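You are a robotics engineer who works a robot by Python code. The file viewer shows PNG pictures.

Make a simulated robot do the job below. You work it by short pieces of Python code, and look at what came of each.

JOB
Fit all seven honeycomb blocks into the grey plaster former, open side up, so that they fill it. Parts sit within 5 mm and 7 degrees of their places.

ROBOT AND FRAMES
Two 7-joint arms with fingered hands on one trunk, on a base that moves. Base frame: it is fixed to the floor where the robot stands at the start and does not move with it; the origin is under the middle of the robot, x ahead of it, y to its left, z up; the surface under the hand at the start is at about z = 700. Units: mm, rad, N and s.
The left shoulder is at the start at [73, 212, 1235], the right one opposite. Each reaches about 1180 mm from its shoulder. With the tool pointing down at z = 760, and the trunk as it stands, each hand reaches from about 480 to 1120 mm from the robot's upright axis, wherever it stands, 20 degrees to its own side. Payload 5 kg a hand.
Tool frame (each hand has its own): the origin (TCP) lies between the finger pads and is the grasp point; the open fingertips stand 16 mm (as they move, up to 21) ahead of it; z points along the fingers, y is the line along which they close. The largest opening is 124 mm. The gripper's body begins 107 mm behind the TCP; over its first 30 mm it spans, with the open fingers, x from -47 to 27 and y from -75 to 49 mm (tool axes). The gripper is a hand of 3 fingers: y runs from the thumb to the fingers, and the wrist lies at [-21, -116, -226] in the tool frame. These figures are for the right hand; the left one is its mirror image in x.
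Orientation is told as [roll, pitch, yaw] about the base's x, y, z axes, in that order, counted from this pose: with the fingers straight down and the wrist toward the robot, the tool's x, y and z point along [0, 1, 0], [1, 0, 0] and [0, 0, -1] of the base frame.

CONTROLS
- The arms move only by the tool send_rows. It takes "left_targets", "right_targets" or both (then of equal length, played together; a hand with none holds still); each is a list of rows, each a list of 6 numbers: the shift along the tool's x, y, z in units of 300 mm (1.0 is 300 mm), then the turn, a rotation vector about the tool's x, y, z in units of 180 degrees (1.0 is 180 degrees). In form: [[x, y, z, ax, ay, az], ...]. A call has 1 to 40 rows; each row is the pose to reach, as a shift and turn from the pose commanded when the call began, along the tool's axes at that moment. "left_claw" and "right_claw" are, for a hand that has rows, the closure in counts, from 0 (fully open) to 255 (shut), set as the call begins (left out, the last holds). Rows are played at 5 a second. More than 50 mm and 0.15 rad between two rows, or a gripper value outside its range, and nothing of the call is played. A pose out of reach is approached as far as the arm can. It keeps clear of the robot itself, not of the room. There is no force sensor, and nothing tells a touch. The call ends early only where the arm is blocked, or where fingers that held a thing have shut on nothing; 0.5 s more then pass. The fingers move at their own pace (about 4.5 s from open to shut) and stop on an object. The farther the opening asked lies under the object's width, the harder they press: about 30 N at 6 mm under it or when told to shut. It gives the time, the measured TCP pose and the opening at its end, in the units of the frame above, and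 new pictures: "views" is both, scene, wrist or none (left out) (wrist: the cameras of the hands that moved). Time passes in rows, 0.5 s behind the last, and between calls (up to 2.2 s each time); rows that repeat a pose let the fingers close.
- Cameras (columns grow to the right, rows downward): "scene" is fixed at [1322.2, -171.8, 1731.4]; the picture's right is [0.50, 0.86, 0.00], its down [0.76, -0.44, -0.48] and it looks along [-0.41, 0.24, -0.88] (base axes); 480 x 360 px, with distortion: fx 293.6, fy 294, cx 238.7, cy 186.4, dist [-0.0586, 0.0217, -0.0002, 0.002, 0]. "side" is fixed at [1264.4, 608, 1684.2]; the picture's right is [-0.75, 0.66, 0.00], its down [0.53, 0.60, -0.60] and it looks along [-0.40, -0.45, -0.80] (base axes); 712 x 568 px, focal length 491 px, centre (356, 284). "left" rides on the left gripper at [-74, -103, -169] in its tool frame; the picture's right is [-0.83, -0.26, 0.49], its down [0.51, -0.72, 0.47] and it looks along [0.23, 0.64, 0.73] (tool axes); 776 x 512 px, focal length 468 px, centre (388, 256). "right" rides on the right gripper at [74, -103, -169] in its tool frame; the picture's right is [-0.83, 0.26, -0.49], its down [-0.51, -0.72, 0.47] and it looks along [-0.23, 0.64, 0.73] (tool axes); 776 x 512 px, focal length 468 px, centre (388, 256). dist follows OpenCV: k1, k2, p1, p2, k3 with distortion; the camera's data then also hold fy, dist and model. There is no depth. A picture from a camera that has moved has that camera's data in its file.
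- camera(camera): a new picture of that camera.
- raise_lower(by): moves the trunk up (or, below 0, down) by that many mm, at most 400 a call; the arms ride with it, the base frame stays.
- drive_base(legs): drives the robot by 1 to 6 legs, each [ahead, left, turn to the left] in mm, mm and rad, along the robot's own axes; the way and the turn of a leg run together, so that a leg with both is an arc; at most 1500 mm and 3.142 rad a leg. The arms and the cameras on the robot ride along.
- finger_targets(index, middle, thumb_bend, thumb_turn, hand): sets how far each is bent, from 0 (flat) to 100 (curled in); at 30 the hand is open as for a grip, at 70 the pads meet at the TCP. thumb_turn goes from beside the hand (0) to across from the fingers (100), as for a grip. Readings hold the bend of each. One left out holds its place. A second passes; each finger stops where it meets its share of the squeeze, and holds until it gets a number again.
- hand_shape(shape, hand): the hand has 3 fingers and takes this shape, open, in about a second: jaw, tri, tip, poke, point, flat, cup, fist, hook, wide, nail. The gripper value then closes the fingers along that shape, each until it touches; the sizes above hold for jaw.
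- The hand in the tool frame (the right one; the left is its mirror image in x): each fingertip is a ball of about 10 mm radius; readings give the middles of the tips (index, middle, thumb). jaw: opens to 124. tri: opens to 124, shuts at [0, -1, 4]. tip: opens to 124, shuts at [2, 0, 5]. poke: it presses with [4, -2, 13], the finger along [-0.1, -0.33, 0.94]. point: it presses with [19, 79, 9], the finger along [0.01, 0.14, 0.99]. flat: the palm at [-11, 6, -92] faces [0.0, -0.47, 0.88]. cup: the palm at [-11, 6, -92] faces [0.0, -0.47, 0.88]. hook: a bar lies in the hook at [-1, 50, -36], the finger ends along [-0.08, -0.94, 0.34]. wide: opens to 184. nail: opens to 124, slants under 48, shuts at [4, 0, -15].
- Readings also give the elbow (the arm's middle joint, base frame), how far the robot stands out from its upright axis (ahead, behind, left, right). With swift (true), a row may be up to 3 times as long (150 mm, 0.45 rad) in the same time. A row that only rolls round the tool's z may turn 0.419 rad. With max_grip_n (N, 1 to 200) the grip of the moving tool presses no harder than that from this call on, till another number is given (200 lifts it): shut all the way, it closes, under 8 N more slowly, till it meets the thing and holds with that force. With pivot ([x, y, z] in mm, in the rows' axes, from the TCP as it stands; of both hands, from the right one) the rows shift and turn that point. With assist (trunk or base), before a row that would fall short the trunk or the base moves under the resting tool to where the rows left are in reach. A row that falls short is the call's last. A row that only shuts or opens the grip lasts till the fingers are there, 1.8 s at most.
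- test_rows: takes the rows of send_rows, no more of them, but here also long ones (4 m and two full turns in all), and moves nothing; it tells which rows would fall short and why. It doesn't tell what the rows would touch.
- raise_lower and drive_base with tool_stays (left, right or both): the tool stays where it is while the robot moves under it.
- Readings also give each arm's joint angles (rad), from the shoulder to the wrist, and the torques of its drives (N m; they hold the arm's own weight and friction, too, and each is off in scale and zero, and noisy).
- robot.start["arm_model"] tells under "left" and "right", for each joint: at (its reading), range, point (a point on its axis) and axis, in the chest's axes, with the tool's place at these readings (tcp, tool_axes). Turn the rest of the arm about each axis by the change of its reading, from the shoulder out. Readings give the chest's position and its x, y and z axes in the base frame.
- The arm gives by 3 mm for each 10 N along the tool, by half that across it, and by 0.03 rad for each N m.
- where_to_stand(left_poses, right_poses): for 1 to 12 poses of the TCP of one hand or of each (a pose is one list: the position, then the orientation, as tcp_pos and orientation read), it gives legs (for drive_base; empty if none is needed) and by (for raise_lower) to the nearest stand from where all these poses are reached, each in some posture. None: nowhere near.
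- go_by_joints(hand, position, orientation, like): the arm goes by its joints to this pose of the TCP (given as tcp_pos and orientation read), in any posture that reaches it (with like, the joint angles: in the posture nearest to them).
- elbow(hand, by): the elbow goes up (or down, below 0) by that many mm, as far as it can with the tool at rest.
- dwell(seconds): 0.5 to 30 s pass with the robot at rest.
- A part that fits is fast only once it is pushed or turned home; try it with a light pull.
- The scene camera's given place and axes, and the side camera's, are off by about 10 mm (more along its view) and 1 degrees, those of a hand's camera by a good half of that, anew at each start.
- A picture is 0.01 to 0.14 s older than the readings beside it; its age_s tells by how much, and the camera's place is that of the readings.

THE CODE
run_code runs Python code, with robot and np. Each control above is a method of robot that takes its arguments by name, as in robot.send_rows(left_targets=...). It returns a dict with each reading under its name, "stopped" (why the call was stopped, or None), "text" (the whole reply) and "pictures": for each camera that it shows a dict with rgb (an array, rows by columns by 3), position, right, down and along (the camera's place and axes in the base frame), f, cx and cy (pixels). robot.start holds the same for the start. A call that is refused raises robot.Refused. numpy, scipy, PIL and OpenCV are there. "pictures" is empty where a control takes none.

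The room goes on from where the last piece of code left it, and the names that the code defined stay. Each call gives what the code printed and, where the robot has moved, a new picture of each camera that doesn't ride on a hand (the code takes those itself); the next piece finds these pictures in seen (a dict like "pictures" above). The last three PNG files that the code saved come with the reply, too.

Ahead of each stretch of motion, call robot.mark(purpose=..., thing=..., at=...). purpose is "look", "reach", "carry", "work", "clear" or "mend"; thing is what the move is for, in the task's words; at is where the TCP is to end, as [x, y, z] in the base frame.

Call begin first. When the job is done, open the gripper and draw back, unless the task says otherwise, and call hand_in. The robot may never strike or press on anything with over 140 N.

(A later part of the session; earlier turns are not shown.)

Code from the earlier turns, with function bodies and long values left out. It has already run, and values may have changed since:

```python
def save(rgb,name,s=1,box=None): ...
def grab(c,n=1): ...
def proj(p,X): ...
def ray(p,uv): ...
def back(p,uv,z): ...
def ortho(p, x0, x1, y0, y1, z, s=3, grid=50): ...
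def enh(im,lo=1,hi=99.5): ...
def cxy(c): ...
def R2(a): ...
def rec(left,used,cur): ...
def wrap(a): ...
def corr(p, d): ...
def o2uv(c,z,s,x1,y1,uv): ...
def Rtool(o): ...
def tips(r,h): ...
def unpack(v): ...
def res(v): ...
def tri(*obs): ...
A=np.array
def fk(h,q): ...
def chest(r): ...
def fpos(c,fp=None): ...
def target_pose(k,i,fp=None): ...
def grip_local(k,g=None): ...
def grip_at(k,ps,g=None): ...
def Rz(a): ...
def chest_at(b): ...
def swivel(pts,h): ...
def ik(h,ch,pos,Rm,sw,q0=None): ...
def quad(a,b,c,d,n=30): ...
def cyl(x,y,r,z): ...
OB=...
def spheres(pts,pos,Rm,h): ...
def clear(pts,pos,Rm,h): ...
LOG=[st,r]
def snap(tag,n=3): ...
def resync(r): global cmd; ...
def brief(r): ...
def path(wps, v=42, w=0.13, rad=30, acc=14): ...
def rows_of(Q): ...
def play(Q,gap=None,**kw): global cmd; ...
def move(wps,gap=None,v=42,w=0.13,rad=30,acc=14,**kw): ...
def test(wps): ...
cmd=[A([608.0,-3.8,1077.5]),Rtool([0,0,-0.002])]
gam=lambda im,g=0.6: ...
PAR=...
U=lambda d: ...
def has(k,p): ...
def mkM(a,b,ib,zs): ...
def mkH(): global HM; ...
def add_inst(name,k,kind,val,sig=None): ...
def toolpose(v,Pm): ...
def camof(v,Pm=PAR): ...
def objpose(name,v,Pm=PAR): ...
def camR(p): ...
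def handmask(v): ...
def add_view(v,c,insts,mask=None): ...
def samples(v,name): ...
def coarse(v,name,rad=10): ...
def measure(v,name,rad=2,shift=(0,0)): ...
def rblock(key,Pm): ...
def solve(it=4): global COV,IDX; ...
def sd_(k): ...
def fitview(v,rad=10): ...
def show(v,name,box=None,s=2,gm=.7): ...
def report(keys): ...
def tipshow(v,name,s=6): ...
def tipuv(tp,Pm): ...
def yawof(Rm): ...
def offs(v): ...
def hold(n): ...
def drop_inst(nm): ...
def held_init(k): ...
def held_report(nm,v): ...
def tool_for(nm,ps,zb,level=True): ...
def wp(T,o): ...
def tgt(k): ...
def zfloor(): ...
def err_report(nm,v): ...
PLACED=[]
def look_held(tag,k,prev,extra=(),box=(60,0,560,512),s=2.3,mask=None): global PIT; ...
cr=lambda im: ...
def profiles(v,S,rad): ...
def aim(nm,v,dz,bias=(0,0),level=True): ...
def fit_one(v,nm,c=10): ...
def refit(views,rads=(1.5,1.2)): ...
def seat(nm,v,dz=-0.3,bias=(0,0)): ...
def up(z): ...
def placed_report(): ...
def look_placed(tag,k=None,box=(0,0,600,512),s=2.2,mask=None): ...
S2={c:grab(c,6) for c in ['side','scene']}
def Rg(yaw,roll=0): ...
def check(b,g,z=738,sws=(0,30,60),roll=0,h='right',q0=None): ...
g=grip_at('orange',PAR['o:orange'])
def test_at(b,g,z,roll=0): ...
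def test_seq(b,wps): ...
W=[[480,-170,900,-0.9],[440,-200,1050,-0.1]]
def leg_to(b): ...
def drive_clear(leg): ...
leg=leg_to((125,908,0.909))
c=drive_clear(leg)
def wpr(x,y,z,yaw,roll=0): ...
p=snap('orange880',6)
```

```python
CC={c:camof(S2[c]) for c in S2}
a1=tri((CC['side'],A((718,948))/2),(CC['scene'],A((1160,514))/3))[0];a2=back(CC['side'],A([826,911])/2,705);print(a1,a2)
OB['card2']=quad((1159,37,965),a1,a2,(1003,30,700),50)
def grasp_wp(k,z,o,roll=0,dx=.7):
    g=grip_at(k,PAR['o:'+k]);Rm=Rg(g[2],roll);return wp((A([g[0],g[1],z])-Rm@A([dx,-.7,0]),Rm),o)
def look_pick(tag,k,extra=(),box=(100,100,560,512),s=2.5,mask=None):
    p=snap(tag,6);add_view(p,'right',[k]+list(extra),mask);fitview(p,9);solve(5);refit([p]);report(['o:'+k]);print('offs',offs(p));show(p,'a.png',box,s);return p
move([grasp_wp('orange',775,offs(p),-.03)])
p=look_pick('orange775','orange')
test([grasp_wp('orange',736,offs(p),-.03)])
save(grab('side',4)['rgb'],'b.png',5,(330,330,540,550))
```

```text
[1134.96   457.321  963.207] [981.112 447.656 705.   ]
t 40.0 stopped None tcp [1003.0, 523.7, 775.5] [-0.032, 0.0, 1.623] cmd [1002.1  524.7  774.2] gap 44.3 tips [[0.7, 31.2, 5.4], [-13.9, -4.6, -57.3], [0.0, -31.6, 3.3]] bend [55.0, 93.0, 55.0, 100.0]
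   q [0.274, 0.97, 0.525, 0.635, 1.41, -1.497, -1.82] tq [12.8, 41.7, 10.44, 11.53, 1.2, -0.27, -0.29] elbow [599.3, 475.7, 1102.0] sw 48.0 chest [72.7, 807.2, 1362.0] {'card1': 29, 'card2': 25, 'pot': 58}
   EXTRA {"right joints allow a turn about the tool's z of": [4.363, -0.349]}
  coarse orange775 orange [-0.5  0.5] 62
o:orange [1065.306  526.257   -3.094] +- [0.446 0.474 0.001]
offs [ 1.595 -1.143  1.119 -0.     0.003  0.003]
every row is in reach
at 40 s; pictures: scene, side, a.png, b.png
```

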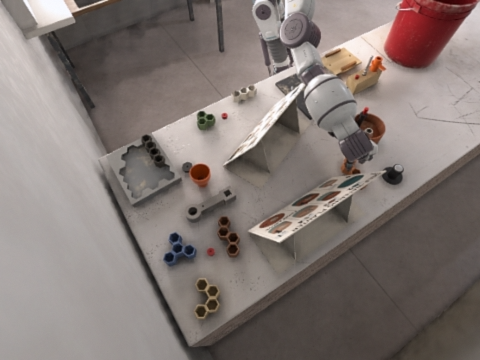

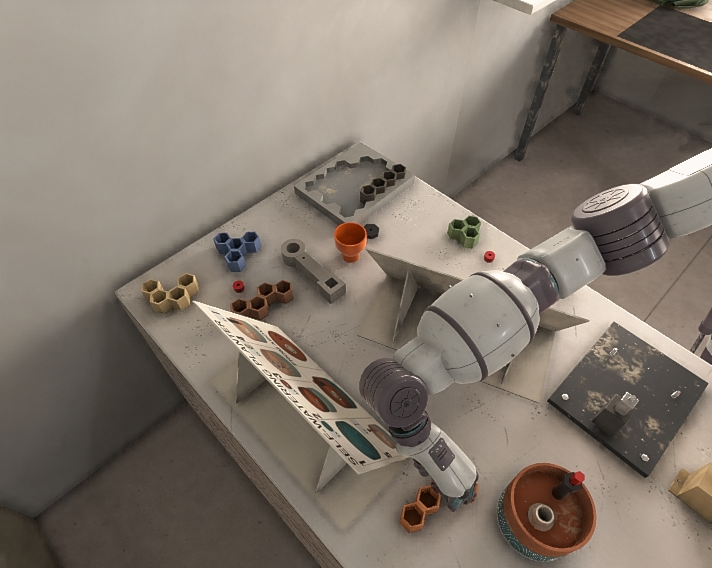

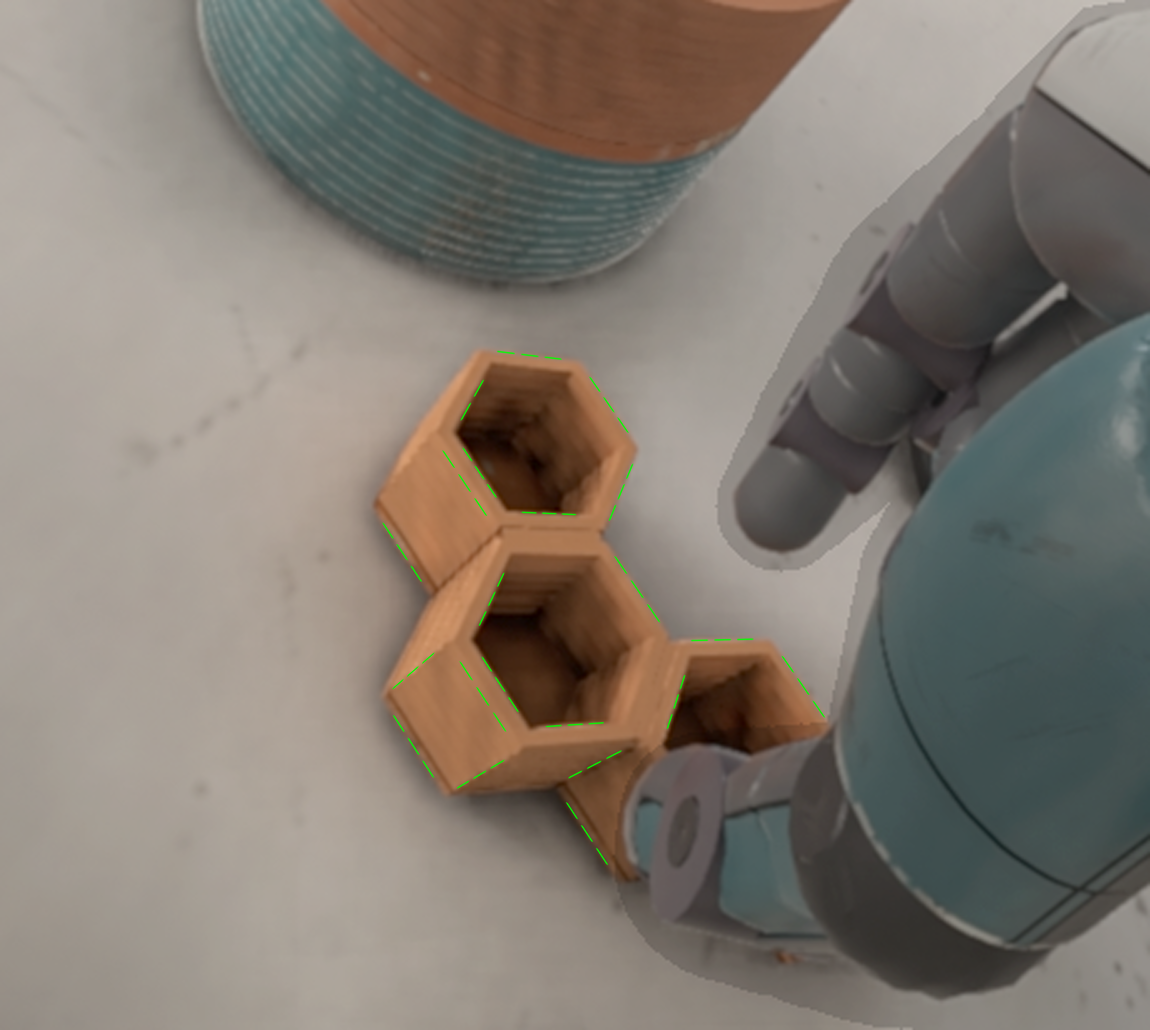

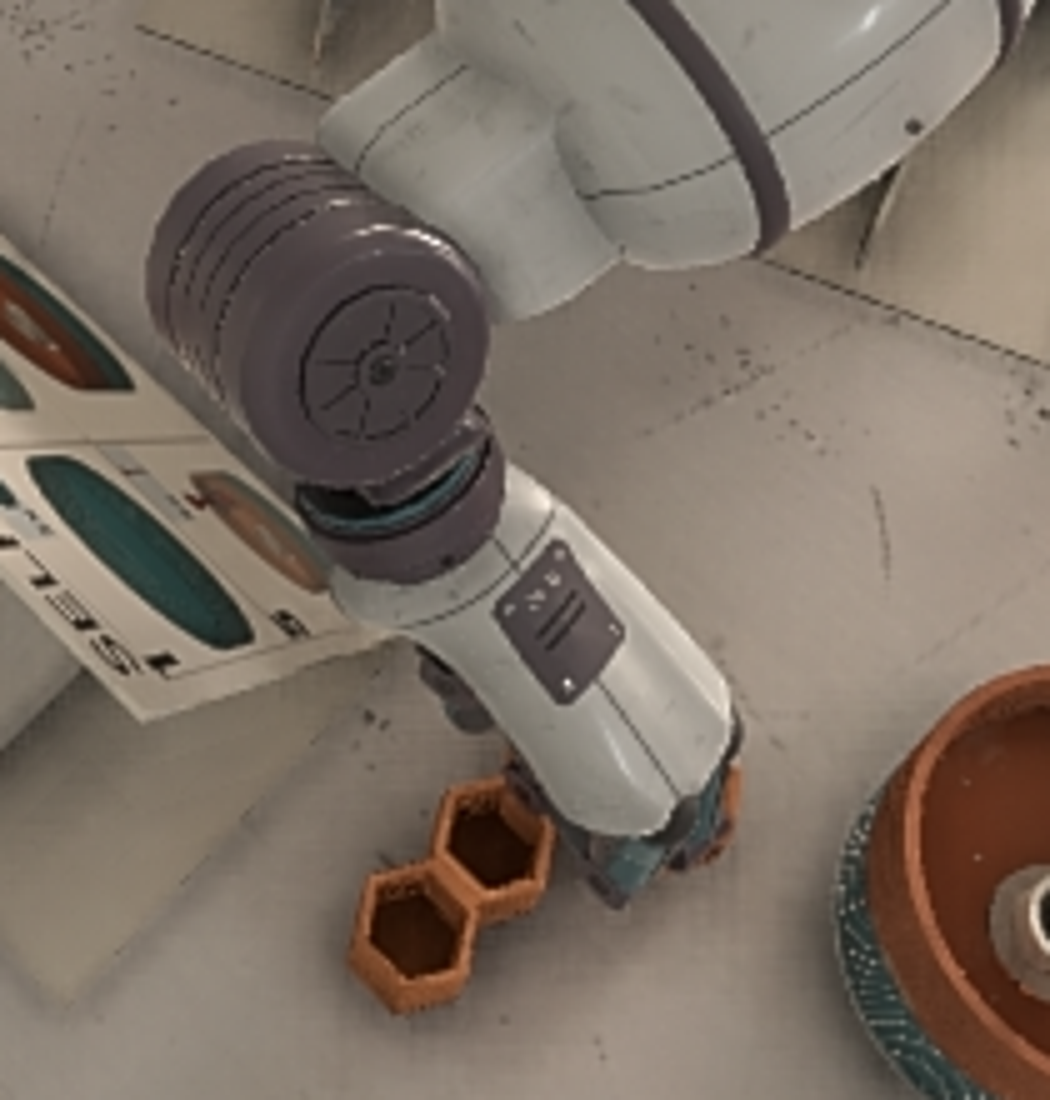

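```python
def look_grip(tag,k,prev=None,extra=(),name='a.png'):
    p=snap(tag,6);nm=tag+'_h';add_inst(nm,k,'held',held_init(k) if prev is None else PAR['o:'+prev]);add_view(p,'right',[nm]+list(extra));fit_one(p,nm,14);held_report(nm,p);show(p,name,(100,100,560,512),2.5);return p,nm
move([grasp_wp('orange',736.5,offs(p),-.03)],v=16,acc=7)
play(hold(2),gap=0,max_grip_n=18)
p,nm=look_grip('orange_grip','orange')
robot.mark(purpose='carry',thing='orange honeycomb block',at=[556,-212,746])
w=up(870);w[1]+=8
move([w],v=28,acc=7)
p,nm=look_grip('orange_lift','orange',nm,name='b.png')
```

```text
t 41.2 stopped None tcp [1002.4, 524.4, 737.4] [-0.032, 0.0, 1.623] cmd [1001.5  525.1  735.4] gap 44.3 tips [[0.7, 31.2, 5.4], [-13.9, -4.6, -57.3], [0.0, -31.6, 3.3]] bend [55.0, 93.0, 55.0, 100.0]
   q [0.391, 0.962, 0.459, 0.466, 1.374, -1.459, -1.932] tq [14.47, 40.27, 8.23, 10.93, 1.05, -0.34, -0.26] elbow [614.1, 503.0, 1107.0] sw 46.0 chest [72.8, 807.3, 1362.0] {'card1': 27, 'card2': 16, 'pot': 57}
   EXTRA {"right joints allow a turn about the tool's z of": [4.189, 0.0]}
t 43.3 stopped None tcp [1002.5, 524.3, 737.5] [-0.032, 0.0, 1.621] cmd [1001.5  525.1  735.4] gap 21.0 tips [[3.6, 18.3, 5.4], [-12.8, -3.5, -66.7], [0.1, -22.2, 3.8]] bend [64.0, 99.0, 62.0, 100.0]
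   q [0.389, 0.962, 0.459, 0.468, 1.374, -1.459, -1.93] tq [14.61, 40.88, 8.51, 11.06, 1.21, -0.57, -0.33] elbow [614.1, 503.0, 1107.0] sw 46.0 chest [72.8, 807.2, 1362.0] {'card1': 27, 'card2': 16, 'pot': 57}
   EXTRA {"right joints allow a turn about the tool's z of": [4.189, 0.0]}
   try 0.37 [ 2.196  0.123  0.039 -1.02   0.069 -0.003]
   try 0.43 [-0.781  0.485  0.004 -0.211 -0.027 -0.003]
   try 0.74 [ 0.9    1.857  0.047  2.507  0.022 -0.   ]
orange_grip_h delta [ 0.9    1.857  0.047  2.507  0.022 -0.   ] tilt deg [-0.51 -0.09]
  bottoms [[1063.5, 528.0, 703.3], [1021.7, 523.9, 702.9], [980.0, 519.9, 702.6], [955.7, 554.0, 702.4]]
t 45.4 stopped None tcp [1003.0, 530.1, 871.4] [-0.032, 0.002, 1.623] cmd [1001.5  533.1  870. ] gap 21.1 tips [[2.3, 19.0, 5.4], [-12.9, -3.0, -70.7], [0.1, -22.2, 3.8]] bend [63.0, 100.0, 62.0, 100.0]
   q [0.12, 0.998, 0.665, 0.906, 1.442, -1.585, -1.616] tq [12.76, 42.91, 12.95, 11.19, 1.55, -0.18, -0.33] elbow [580.7, 440.7, 1118.0] sw 49.0 chest [73.0, 807.2, 1362.0] {'card1': 65, 'card2': 69, 'pot': 106}
   EXTRA {"right joints allow a turn about the tool's z of": [5.061, -1.396]}
   try 0.67 [ 1.771 -0.167  0.016 -0.131  0.015  0.037]
   try 0.67 [ 1.771 -0.167  0.016 -0.131  0.015  0.037]
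   try 0.67 [ 1.773 -0.168  0.016 -0.133  0.015  0.037]
orange_lift_h delta [2.671 1.69  0.063 2.377 0.037 0.036] tilt deg [0.22 2.26]
  bottoms [[1063.9, 535.1, 835.9], [1022.3, 530.3, 836.3], [980.7, 525.6, 836.6], [955.7, 559.2, 835.4]]
at 45 s; pictures: scene, side, a.png, b.png
```

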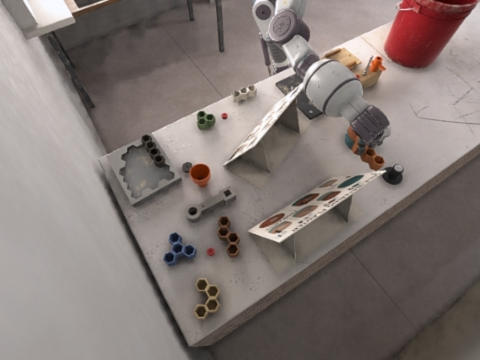

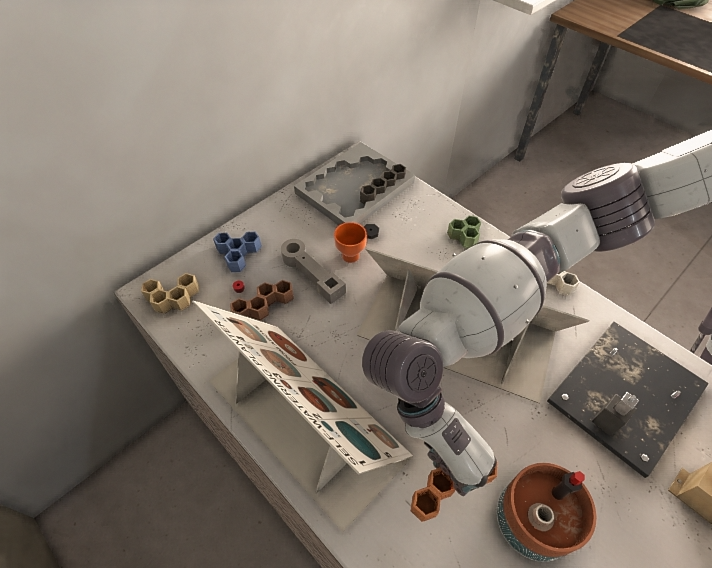

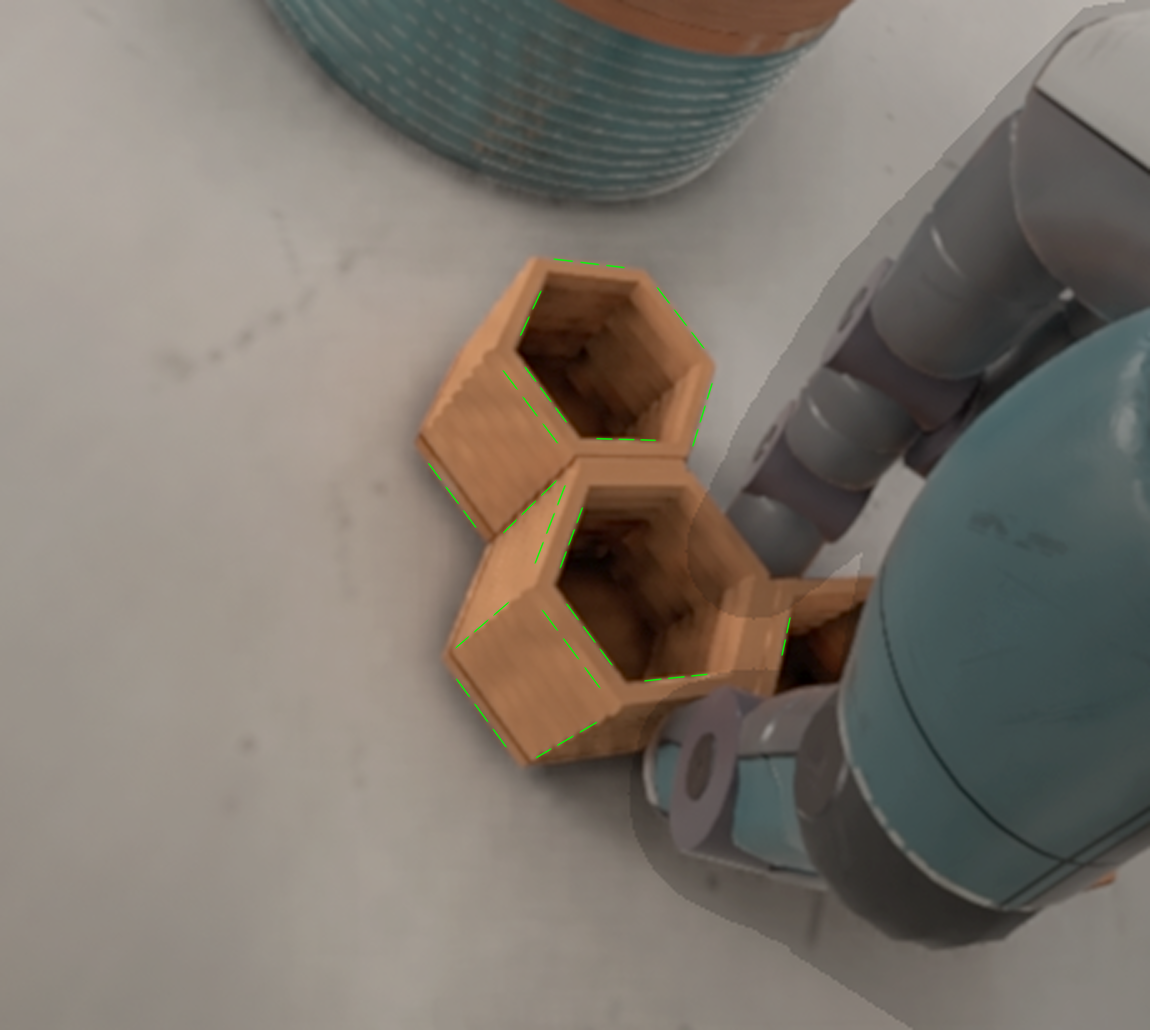

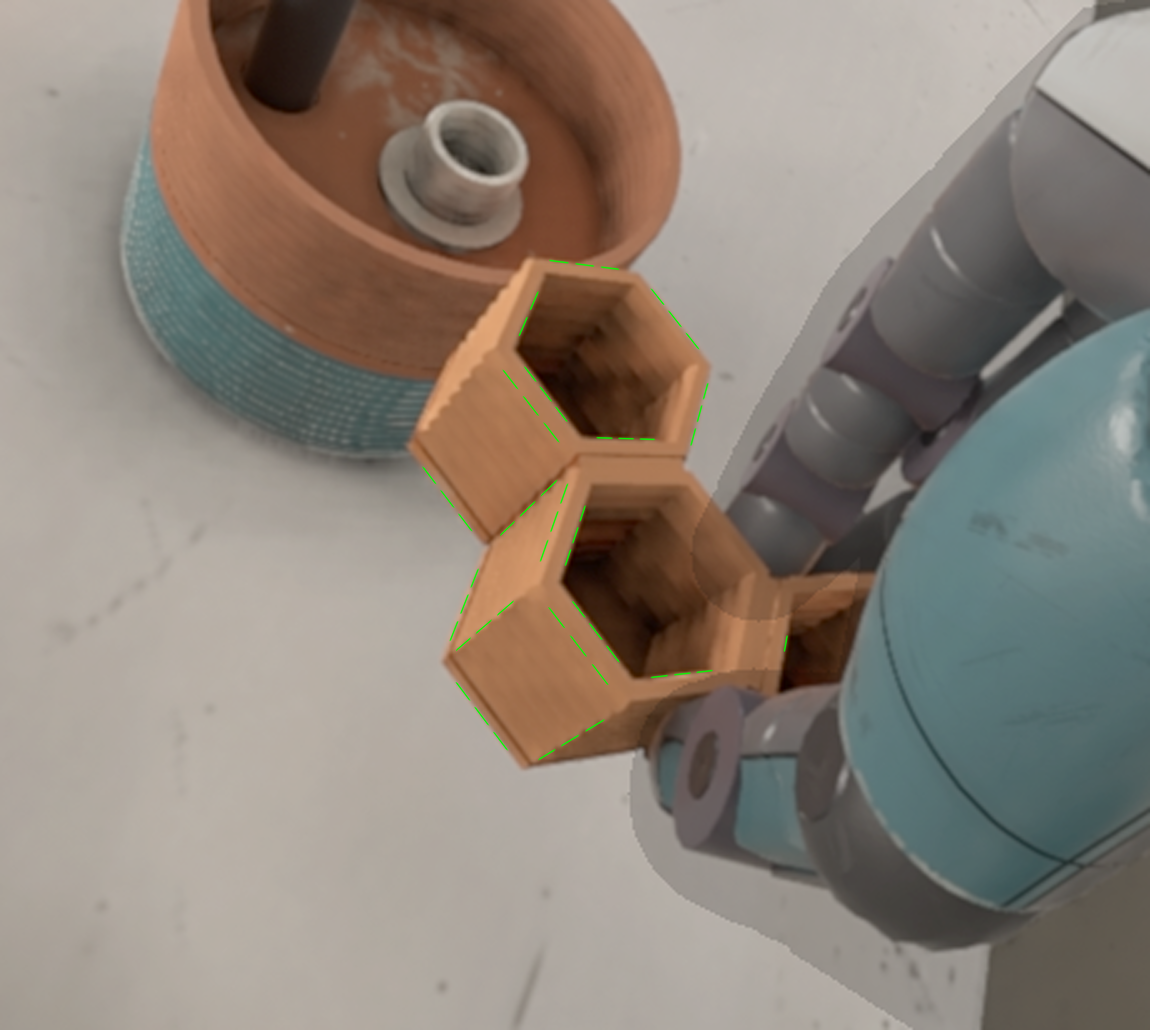

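```python
W=[[985,600,1045,1.35],[885,880,1055,0.25]]
if test(W):
    move(W,rad=70,v=38,w=0.11,acc=9)
    def drive_clear2(legs):
        r=LOG[-1];c=A(r['robot x, y, heading']);out={}
        for leg in legs:
            for s in np.linspace(0,1,25):
                th=leg[2]*s;b=[*(c[:2]+R2(c[2]+th/2)@A(leg[:2])*s*np.sinc(th/2/np.pi)),c[2]+th];ch=chest_at(b)
                for h in ['left','right']:
                    t,Rm,pts,_=fk(h,r[h+'_joint angles'])
                    for k,v in clear(ch[0]+pts@ch[1].T,ch[0]+ch[1]@t,ch[1]@Rm,h).items(): out[h,k]=min(v,out.get((h,k),999))
            c=A(b)
        return out
    def legs_to(bs):
        c=A(LOG[-1]['robot x, y, heading']);L=[]
        for b in bs:
            th=b[2]-c[2];d=R2(-c[2]-th/2)@(A(b[:2])-c[:2])/np.sinc(th/2/np.pi);L.append([float(d[0]),float(d[1]),float(th)]);c=A(b)
        return L
    for bs in [[(-70,370,0)],[(-50,620,.8),(-70,370,0)]]:
        print(legs_to(bs),drive_clear2(legs_to(bs)))
```

```text
every row is in reach
t 49.4 stopped None tcp [885.7, 880.0, 1057.3] [0.0, 0.0, 0.252] cmd [ 885.  880. 1055.] gap 20.6 tips [[2.7, 18.4, 4.6], [-12.9, -3.0, -70.7], [0.8, -22.3, 3.1]] bend [63.0, 100.0, 62.0, 100.0]
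   q [0.278, 0.878, 0.297, 2.021, 0.538, -1.66, 0.691] tq [22.12, 27.7, 16.07, 9.32, -0.7, 1.49, -0.33] elbow [582.2, 501.9, 1062.7] sw 46.0 chest [72.9, 808.8, 1361.5] {'card1': 62}
   EXTRA {"right joints allow a turn about the tool's z of": [1.047, -3.84]}
[[-324.7637981679908, -340.36361712547045, -0.906]] {('right', 'card1'): 62, ('left', 'bucket'): 9, ('right', 'wall'): 106}
[[-215.69024363293946, -31.343617899457676, -0.10599999999999998], [-118.9217793603129, -228.52224200391106, -0.8]] {('right', 'card1'): 62, ('left', 'bucket'): 73, ('right', 'wall'): 106}
at 49 s; pictures: scene, side
```

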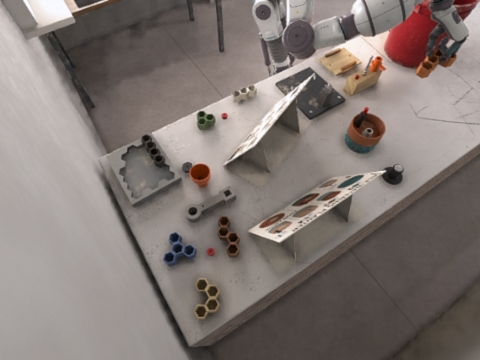

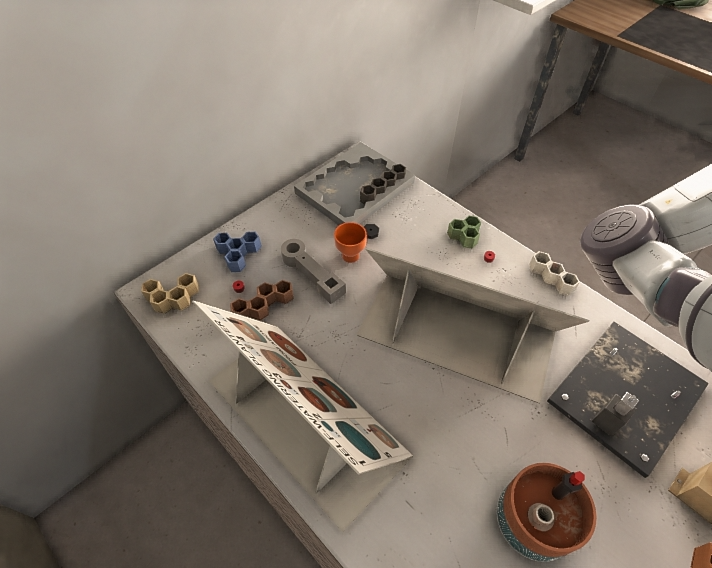

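```python
b=(-70,370,0)
q0=A([.5,.3,0,1.8,-.2,-1.7,.8])
for k in ['orange','green','white']:
    a=grip_at(k,PAR['o:'+k]);c=grip_at(k,tgt(k))
    if k!='orange': print(k,'pick');check(b,a,738,(10,45),q0=q0)
    print(k,'place');check(b,c,800,(10,45),q0=q0)
r=robot.drive_base(legs=legs_to([(-50,620,.8),b]));LOG.append(r);resync(r);brief(r);print(r['robot x, y, heading'])
p,nm=look_grip('orange_drv','orange',nm,name='b.png')
w1=wp(tool_for(nm,tgt('orange'),zfloor()+48),A([0,0,0,0,0,0.]));print(A(w1))
test([[540,-212,860,-1.35],w1])
```

```text
orange place
  sw 10 z 800 [ 0.49  0.25  0.28  1.55 -0.44 -1.61  1.09] mar 0.39 6 err 0.0 E [114.  31. 923.] W [ 525.  -98. 1026.] {'wall': 100}
  sw 45 z 800 [ 0.47  0.66 -0.17  1.55  0.03 -1.7   1.53] mar 0.3 6 err 0.0 E [  84. -129.  995.] W [ 525.  -98. 1026.] {'wall': 100}
green pick
  sw 10 z 738 [ 0.07  0.12  0.05  1.98  0.19 -1.19 -0.1 ] mar 0.52 2 err 0.0 E [-77. 100. 882.] W [359.  94. 963.] {}
  sw 45 z 738 [ 0.15  0.6  -0.34  1.98  0.26 -1.07  0.46] mar 0.54 4 err 0.0 E [ -38. -103.  955.] W [359.  94. 963.] {}
green place
  sw 10 z 800 [ 0.41  0.31  0.55  1.56  0.23 -1.25 -0.11] mar 0.71 2 err 0.0 E [ 72.  -5. 921.] W [ 435. -236. 1025.] {'wall': 64}
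  sw 45 z 800 [ 0.25  0.69  0.17  1.56  0.47 -1.09  0.34] mar 0.92 6 err 0.0 E [   2. -152.  994.] W [ 435. -236. 1025.] {'wall': 64}
white pick
  sw 10 z 738 [ 0.17  0.2  -0.68  2.   -0.33 -1.37  0.78] mar 0.51 4 err 0.0 E [-40.  86. 883.] W [289. 371. 963.] {'card1': 104}
  sw 45 z 738 [ 0.59  0.5  -1.19  2.   -0.09 -1.48  1.3 ] mar 0.51 4 err 0.0 E [126. -41. 955.] W [289. 371. 964.] {'card1': 104}
white place
  sw 10 z 800 [ 0.72  0.33  0.25  1.18 -0.42 -1.47  1.12] mar 0.54 6 err 0.0 E [203.  -6. 981.] W [ 614. -164. 1026.] {'wall': 30}
  sw 45 z 800 [ 0.73  0.66 -0.27  1.18  0.06 -1.53  1.46] mar 0.48 6 err 0.0 E [ 173. -126. 1037.] W [ 614. -164. 1026.] {'wall': 30}
t 53.8 stopped None tcp [493.5, -225.6, 1055.9] [0.001, 0.001, -0.651] cmd [ 493.5 -225.6 1055.9] gap 20.6 tips [[2.7, 18.4, 4.6], [-12.9, -3.0, -70.7], [0.8, -22.3, 3.1]] bend [63.0, 100.0, 62.0, 100.0]
   q [0.274, 0.878, 0.298, 2.021, 0.539, -1.66, 0.689] tq [21.65, 27.36, 16.13, 9.61, -0.66, 1.48, -0.3] elbow [10.3, -215.2, 1064.2] sw 46.0 chest [-64.4, 369.4, 1362.0] {'wall': 105}
[-69.2, 369.1, -0.001]
   try 0.48 [-2.214  0.417 -0.027 -0.427  0.03   0.013]
   try 0.68 [-1.594  0.224 -0.024 -0.624  0.024 -0.005]
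   try 0.68 [-1.6    0.223 -0.024 -0.624  0.024 -0.005]
orange_drv_h delta [1.077 1.914 0.039 1.753 0.062 0.031] tilt deg [-0.75 -3.97]
  bottoms [[457.7, -271.6, 1017.2], [481.8, -237.4, 1019.9], [505.9, -203.2, 1022.6], [547.6, -207.0, 1022.9]]
[ 553.53  -213.589  795.011   -1.532   -0.062   -0.031]
every row is in reach
at 54 s; pictures: scene, side, b.png
```

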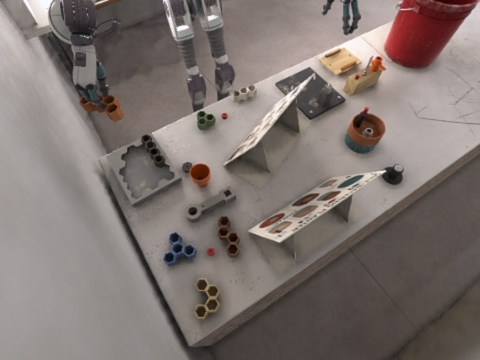

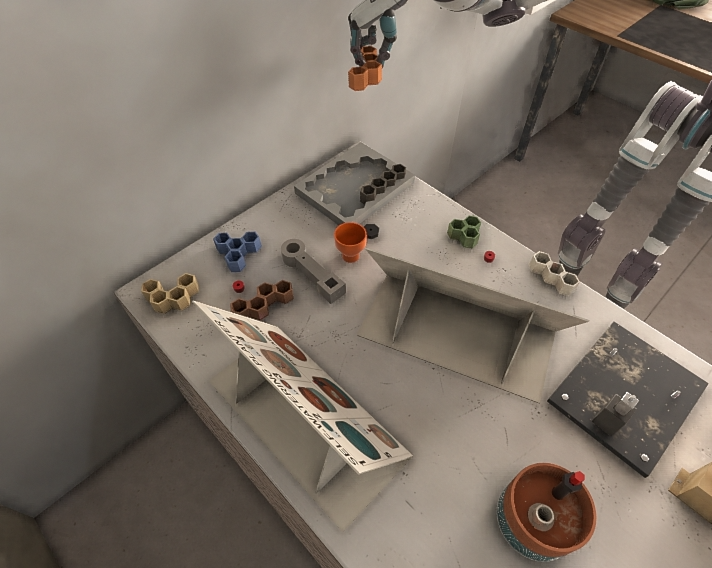

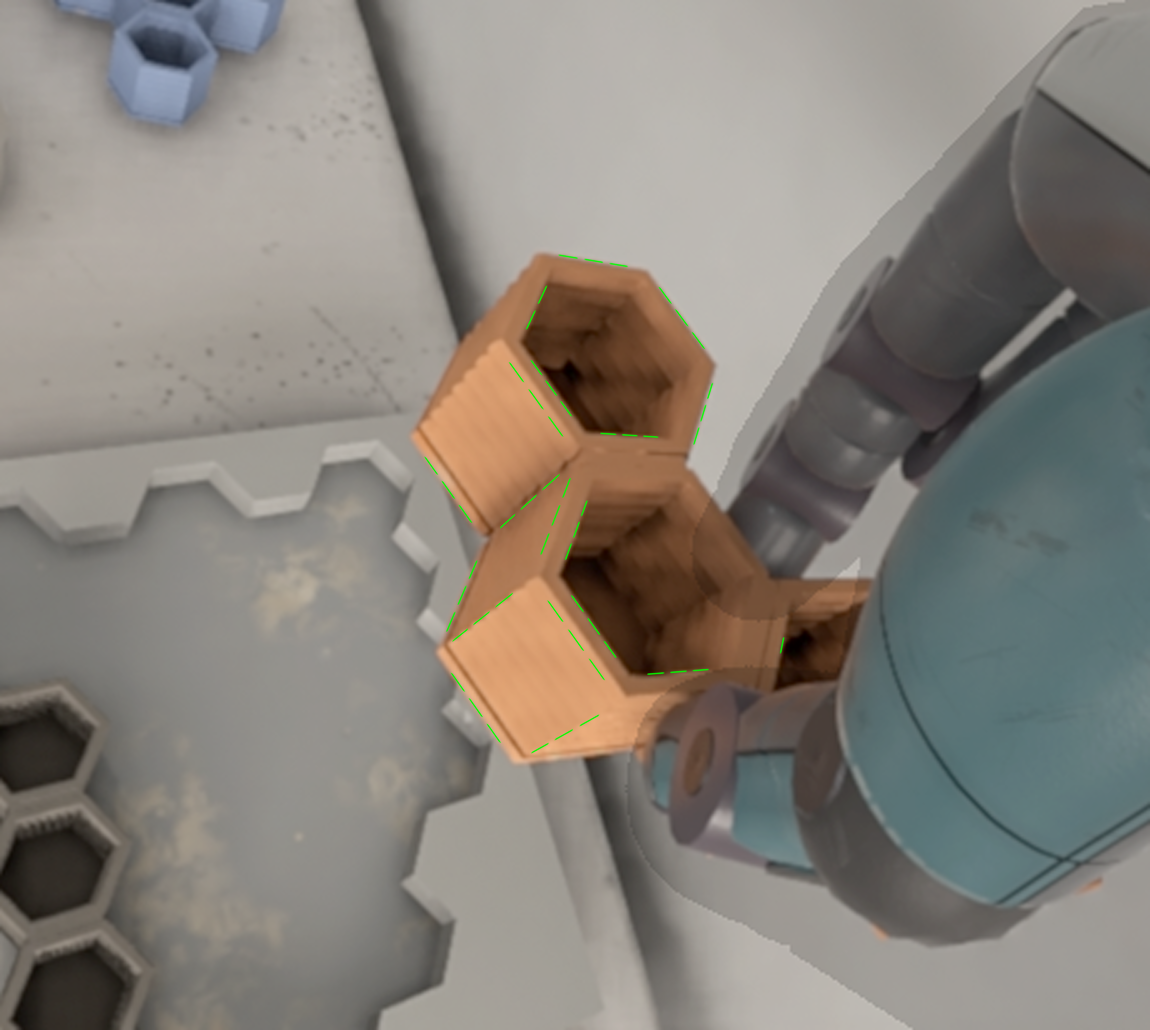

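```python
p['insts']+=['former']+PLACED+['blue']
for n2 in p['insts'][1:]: sh=coarse(p,n2,6);measure(p,n2,2.5,sh);print(n2,sh)
solve(4);refit([p]);placed_report()
o=A([-.5,0,.5,0,0,0])
move([wp(tool_for(nm,tgt('orange'),zfloor()+75),o),wp(tool_for(nm,tgt('orange'),zfloor()+7),o)],v=36,w=.11,acc=6,rad=25)
p,nm=look_held('orange_hover','orange',nm)
```

```text
former [0.5 0. ]
black@black_done [-6.   1.5]
blue [1.5 0.5]
black@black_done [[-0.19, -1.47], [-0.22, -1.0], [-0.26, -0.53], [-0.29, -0.06]] yaw -0.64
t 57.2 stopped None tcp [554.4, -211.9, 752.5] [-0.063, -0.035, -1.534] cmd [ 554.4 -213.4  753.9] gap 20.7 tips [[2.7, 18.4, 4.6], [-12.9, -3.0, -70.7], [1.6, -22.2, 2.6]] bend [64.0, 100.0, 62.0, 100.0]
   q [0.482, 0.506, -0.079, 1.424, -0.175, -1.674, 1.436] tq [31.01, 17.64, 11.18, 14.94, -1.56, 0.37, -0.26] elbow [99.4, -71.3, 963.5] sw 35.0 chest [-64.3, 369.8, 1362.3] {'wall': 102}
   EXTRA {"right joints allow a turn about the tool's z of": [2.094, -4.363]}
   try 0.68 [-1.084  0.15  -0.018 -0.484  0.026 -0.003]
   try 0.68 [-1.083  0.149 -0.018 -0.486  0.026 -0.003]
   try 0.68 [-1.084  0.15  -0.018 -0.484  0.026 -0.003]
   former [-0.5 -0.5] 57   black@black_done [-1.  -0.5] 15
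geo [ 41.97    0.839   4.787  37.75  701.726  28.418  10.505  -0.083] +- [0.036 0.017 0.017 0.089 0.513 0.185 0.185 0.017]
mount [-2.057  0.936  4.252  0.001  0.002 -0.001] +- [0.221 0.222 0.37  0.001 0.001 0.001]
o:former [ 654.548 -131.508    0.078] +- [0.215 0.281 0.001]
change in hand [-1.085  0.149 -0.018 -0.485  0.026 -0.003] offs [-0.387  1.185 -0.208 -0.002 -0.    -0.001]
orange_hover_h cell errors [[1.09, 2.27, 4.35], [1.13, 1.48, 5.43], [1.17, 0.7, 6.52], [0.5, 0.26, 7.24]] yaw deg -1.07 tilt [-1.5   0.18]
at 57 s; pictures: scene, side, a.png
```

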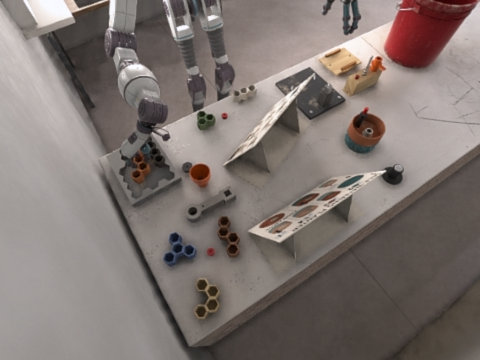

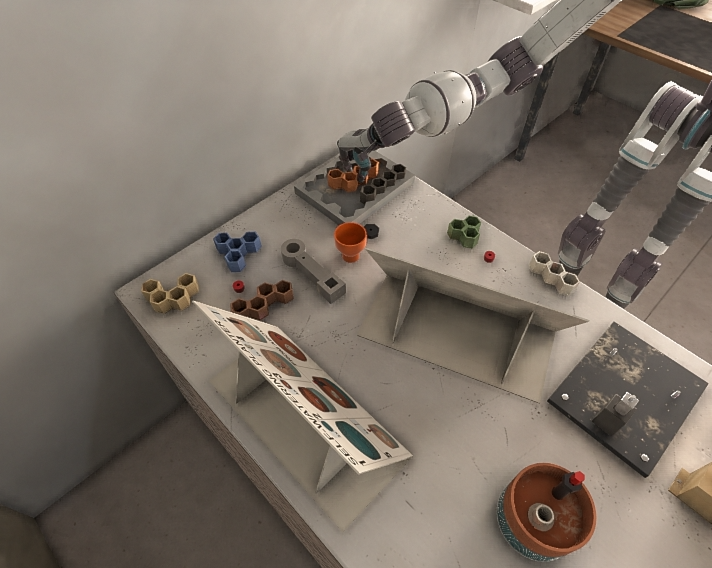

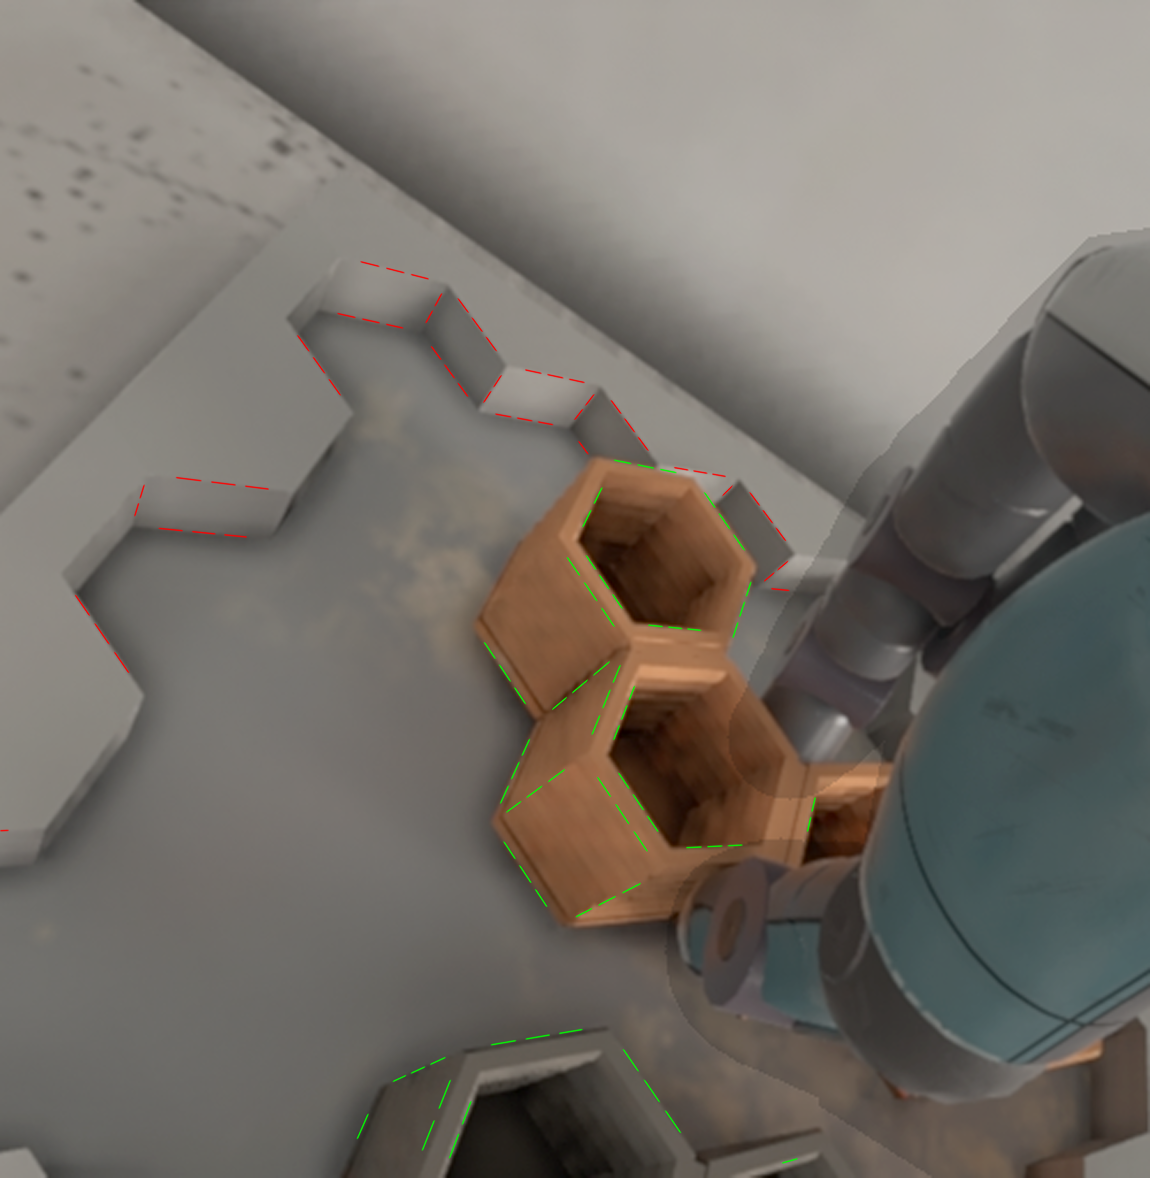

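```python
move([aim(nm,p,3.5,(0,0.4)),aim(nm,p,0.0,(0,0.4))],v=2.5,acc=2,rad=1,w=0.015)
p,nm=look_held('orange_down','orange',nm)
```

```text
t 58.4 stopped None tcp [553.7, -214.8, 748.9] [-0.09, -0.027, -1.511] cmd [ 554.2 -214.3  747.9] gap 21.0 tips [[2.7, 18.4, 4.6], [-12.9, -3.0, -70.7], [1.6, -22.2, 2.6]] bend [64.0, 100.0, 62.0, 100.0]
   q [0.492, 0.508, -0.089, 1.401, -0.168, -1.669, 1.408] tq [29.92, 17.64, 10.61, 14.08, -1.33, 0.22, -0.31] elbow [102.4, -73.6, 964.6] sw 35.0 chest [-65.2, 371.1, 1362.3] {'wall': 99}
   EXTRA {"right joints allow a turn about the tool's z of": [1.92, -4.189]}
   try 0.71 [-0.185 -0.055 -0.002 -0.02   0.009 -0.005]
   try 0.7 [-0.184 -0.056 -0.002 -0.023  0.009 -0.005]
   try 0.71 [-0.185 -0.055 -0.002 -0.02   0.009 -0.005]
   former [ 0.  -0.5] 56   black@black_done [ 0.5 -1.5] 12
geo [ 41.982   0.846   4.781  37.764 701.628  28.402  10.481  -0.08 ] +- [0.035 0.016 0.016 0.085 0.493 0.183 0.182 0.016]
mount [-2.085  0.953  4.266  0.001  0.002 -0.001] +- [0.218 0.218 0.357 0.001 0.001 0.001]
o:former [ 654.574 -131.612    0.078] +- [0.207 0.269 0.001]
change in hand [-0.186 -0.057 -0.002 -0.025  0.009 -0.005] offs [ 0.039  0.716  0.747 -0.002  0.001  0.001]
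orange_down_h cell errors [[0.62, -0.1, 0.52], [0.62, -0.08, 0.85], [0.62, -0.07, 1.18], [0.63, -0.07, 1.53]] yaw deg 0.01 tilt [-0.47  0.25]
at 58 s; pictures: scene, side, a.png
```

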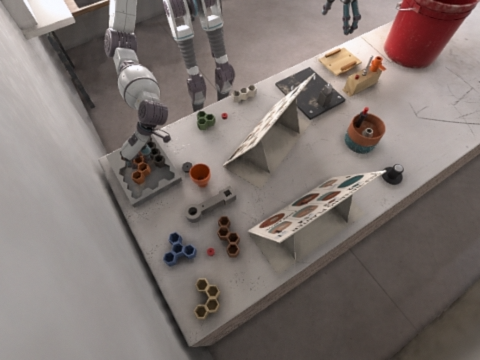

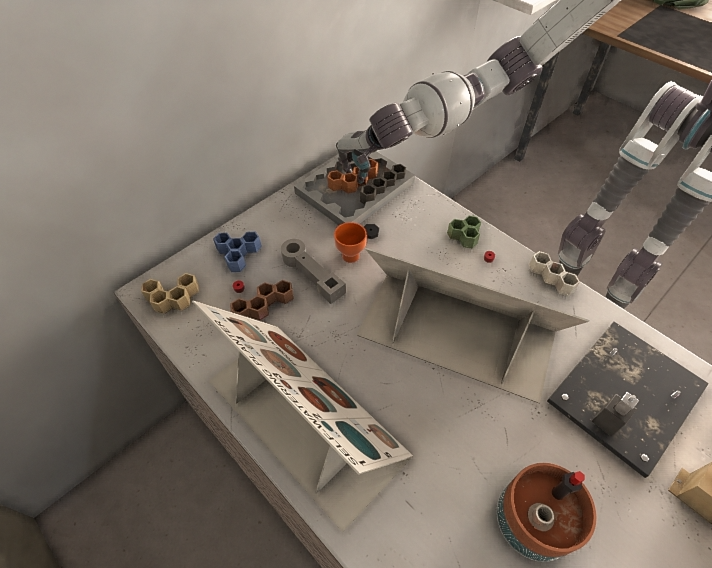

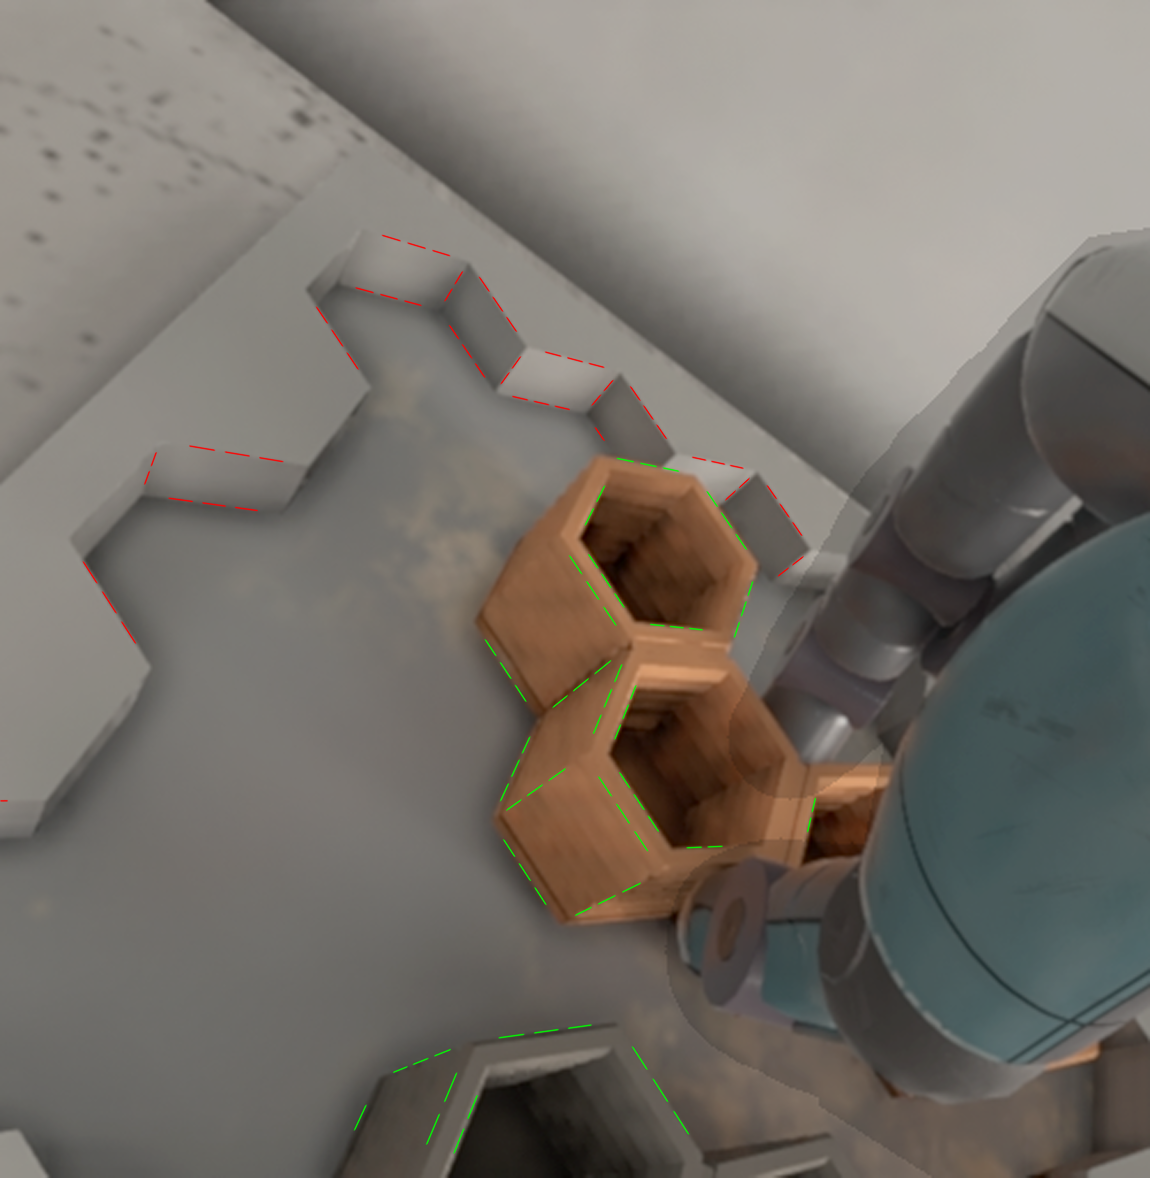

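```python
w=up(cmd[0][2]-0.8);w[0]-=0.6;w[1]+=0.5
play(A([w]))
robot.mark(purpose='clear',thing='orange honeycomb block',at=[545,-195,850])
play(hold(1),gap=37)
move([up(790),[540,-195,850,-1.15]],v=30,acc=8,rad=20)
p=look_placed('orange_done','orange')
```

```text
t 58.7 stopped None tcp [553.5, -214.7, 748.7] [-0.09, -0.029, -1.511] cmd [ 553.6 -213.8  747.1] gap 21.1 tips [[2.7, 18.4, 4.6], [-12.9, -3.0, -70.7], [1.6, -22.3, 3.2]] bend [64.0, 100.0, 62.0, 100.0]
   q [0.49, 0.508, -0.087, 1.403, -0.168, -1.669, 1.41] tq [28.4, 16.14, 10.21, 13.37, -0.96, 0.03, -0.36] elbow [102.1, -73.6, 963.3] sw 35.0 chest [-65.1, 371.0, 1362.3] {'wall': 99}
   EXTRA {"right joints allow a turn about the tool's z of": [2.094, -4.189]}
t 60.1 stopped None tcp [554.6, -212.5, 747.4] [-0.091, -0.028, -1.512] cmd [ 553.6 -213.8  747.1] gap 37.9 tips [[1.6, 28.2, 4.9], [-12.7, -4.7, -58.3], [-0.1, -29.7, 3.3]] bend [57.0, 94.0, 58.0, 100.0]
   q [0.49, 0.508, -0.089, 1.401, -0.168, -1.669, 1.41] tq [30.9, 17.7, 10.31, 13.91, -1.24, 0.26, -0.34] elbow [103.4, -72.7, 964.0] sw 35.0 chest [-65.2, 371.0, 1362.3] {'wall': 101}
   EXTRA {"right joints allow a turn about the tool's z of": [2.094, -4.189]}
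t 62.0 stopped None tcp [538.9, -193.8, 850.1] [-0.001, -0.001, -1.154] cmd [ 540. -195.  850.] gap 37.9 tips [[0.7, 28.1, 5.0], [-13.8, -3.7, -56.9], [-0.1, -29.4, 3.4]] bend [57.0, 93.0, 57.0, 100.0]
   q [0.349, 0.637, -0.005, 1.756, 0.047, -1.62, 1.166] tq [26.08, 20.37, 13.24, 13.46, -0.97, 0.73, -0.29] elbow [40.7, -125.1, 981.0] sw 41.0 chest [-65.1, 371.0, 1362.1] {}
   EXTRA {"right joints allow a turn about the tool's z of": [0.698, -4.189]}
  coarse orange_done former [0. 0.] 97
  coarse orange_done black@orange_done [0. 1.] 27
  coarse orange_done orange@orange_done [1.  0.5] 74
geo [ 41.984   0.844   4.774  37.861 701.5    28.525  10.614  -0.089] +- [0.034 0.016 0.015 0.082 0.486 0.18  0.178 0.015]
o:former [ 654.581 -131.631    0.078] +- [0.199 0.256 0.001]
black@orange_done [[-0.37, -1.13], [-0.41, -0.56], [-0.45, 0.01], [-0.49, 0.58]] yaw -0.78
orange@orange_done [[-0.41, -0.41], [-0.43, -0.19], [-0.45, 0.03], [-0.27, 0.15]] yaw 0.3
at 62 s; pictures: scene, side, a.png
```

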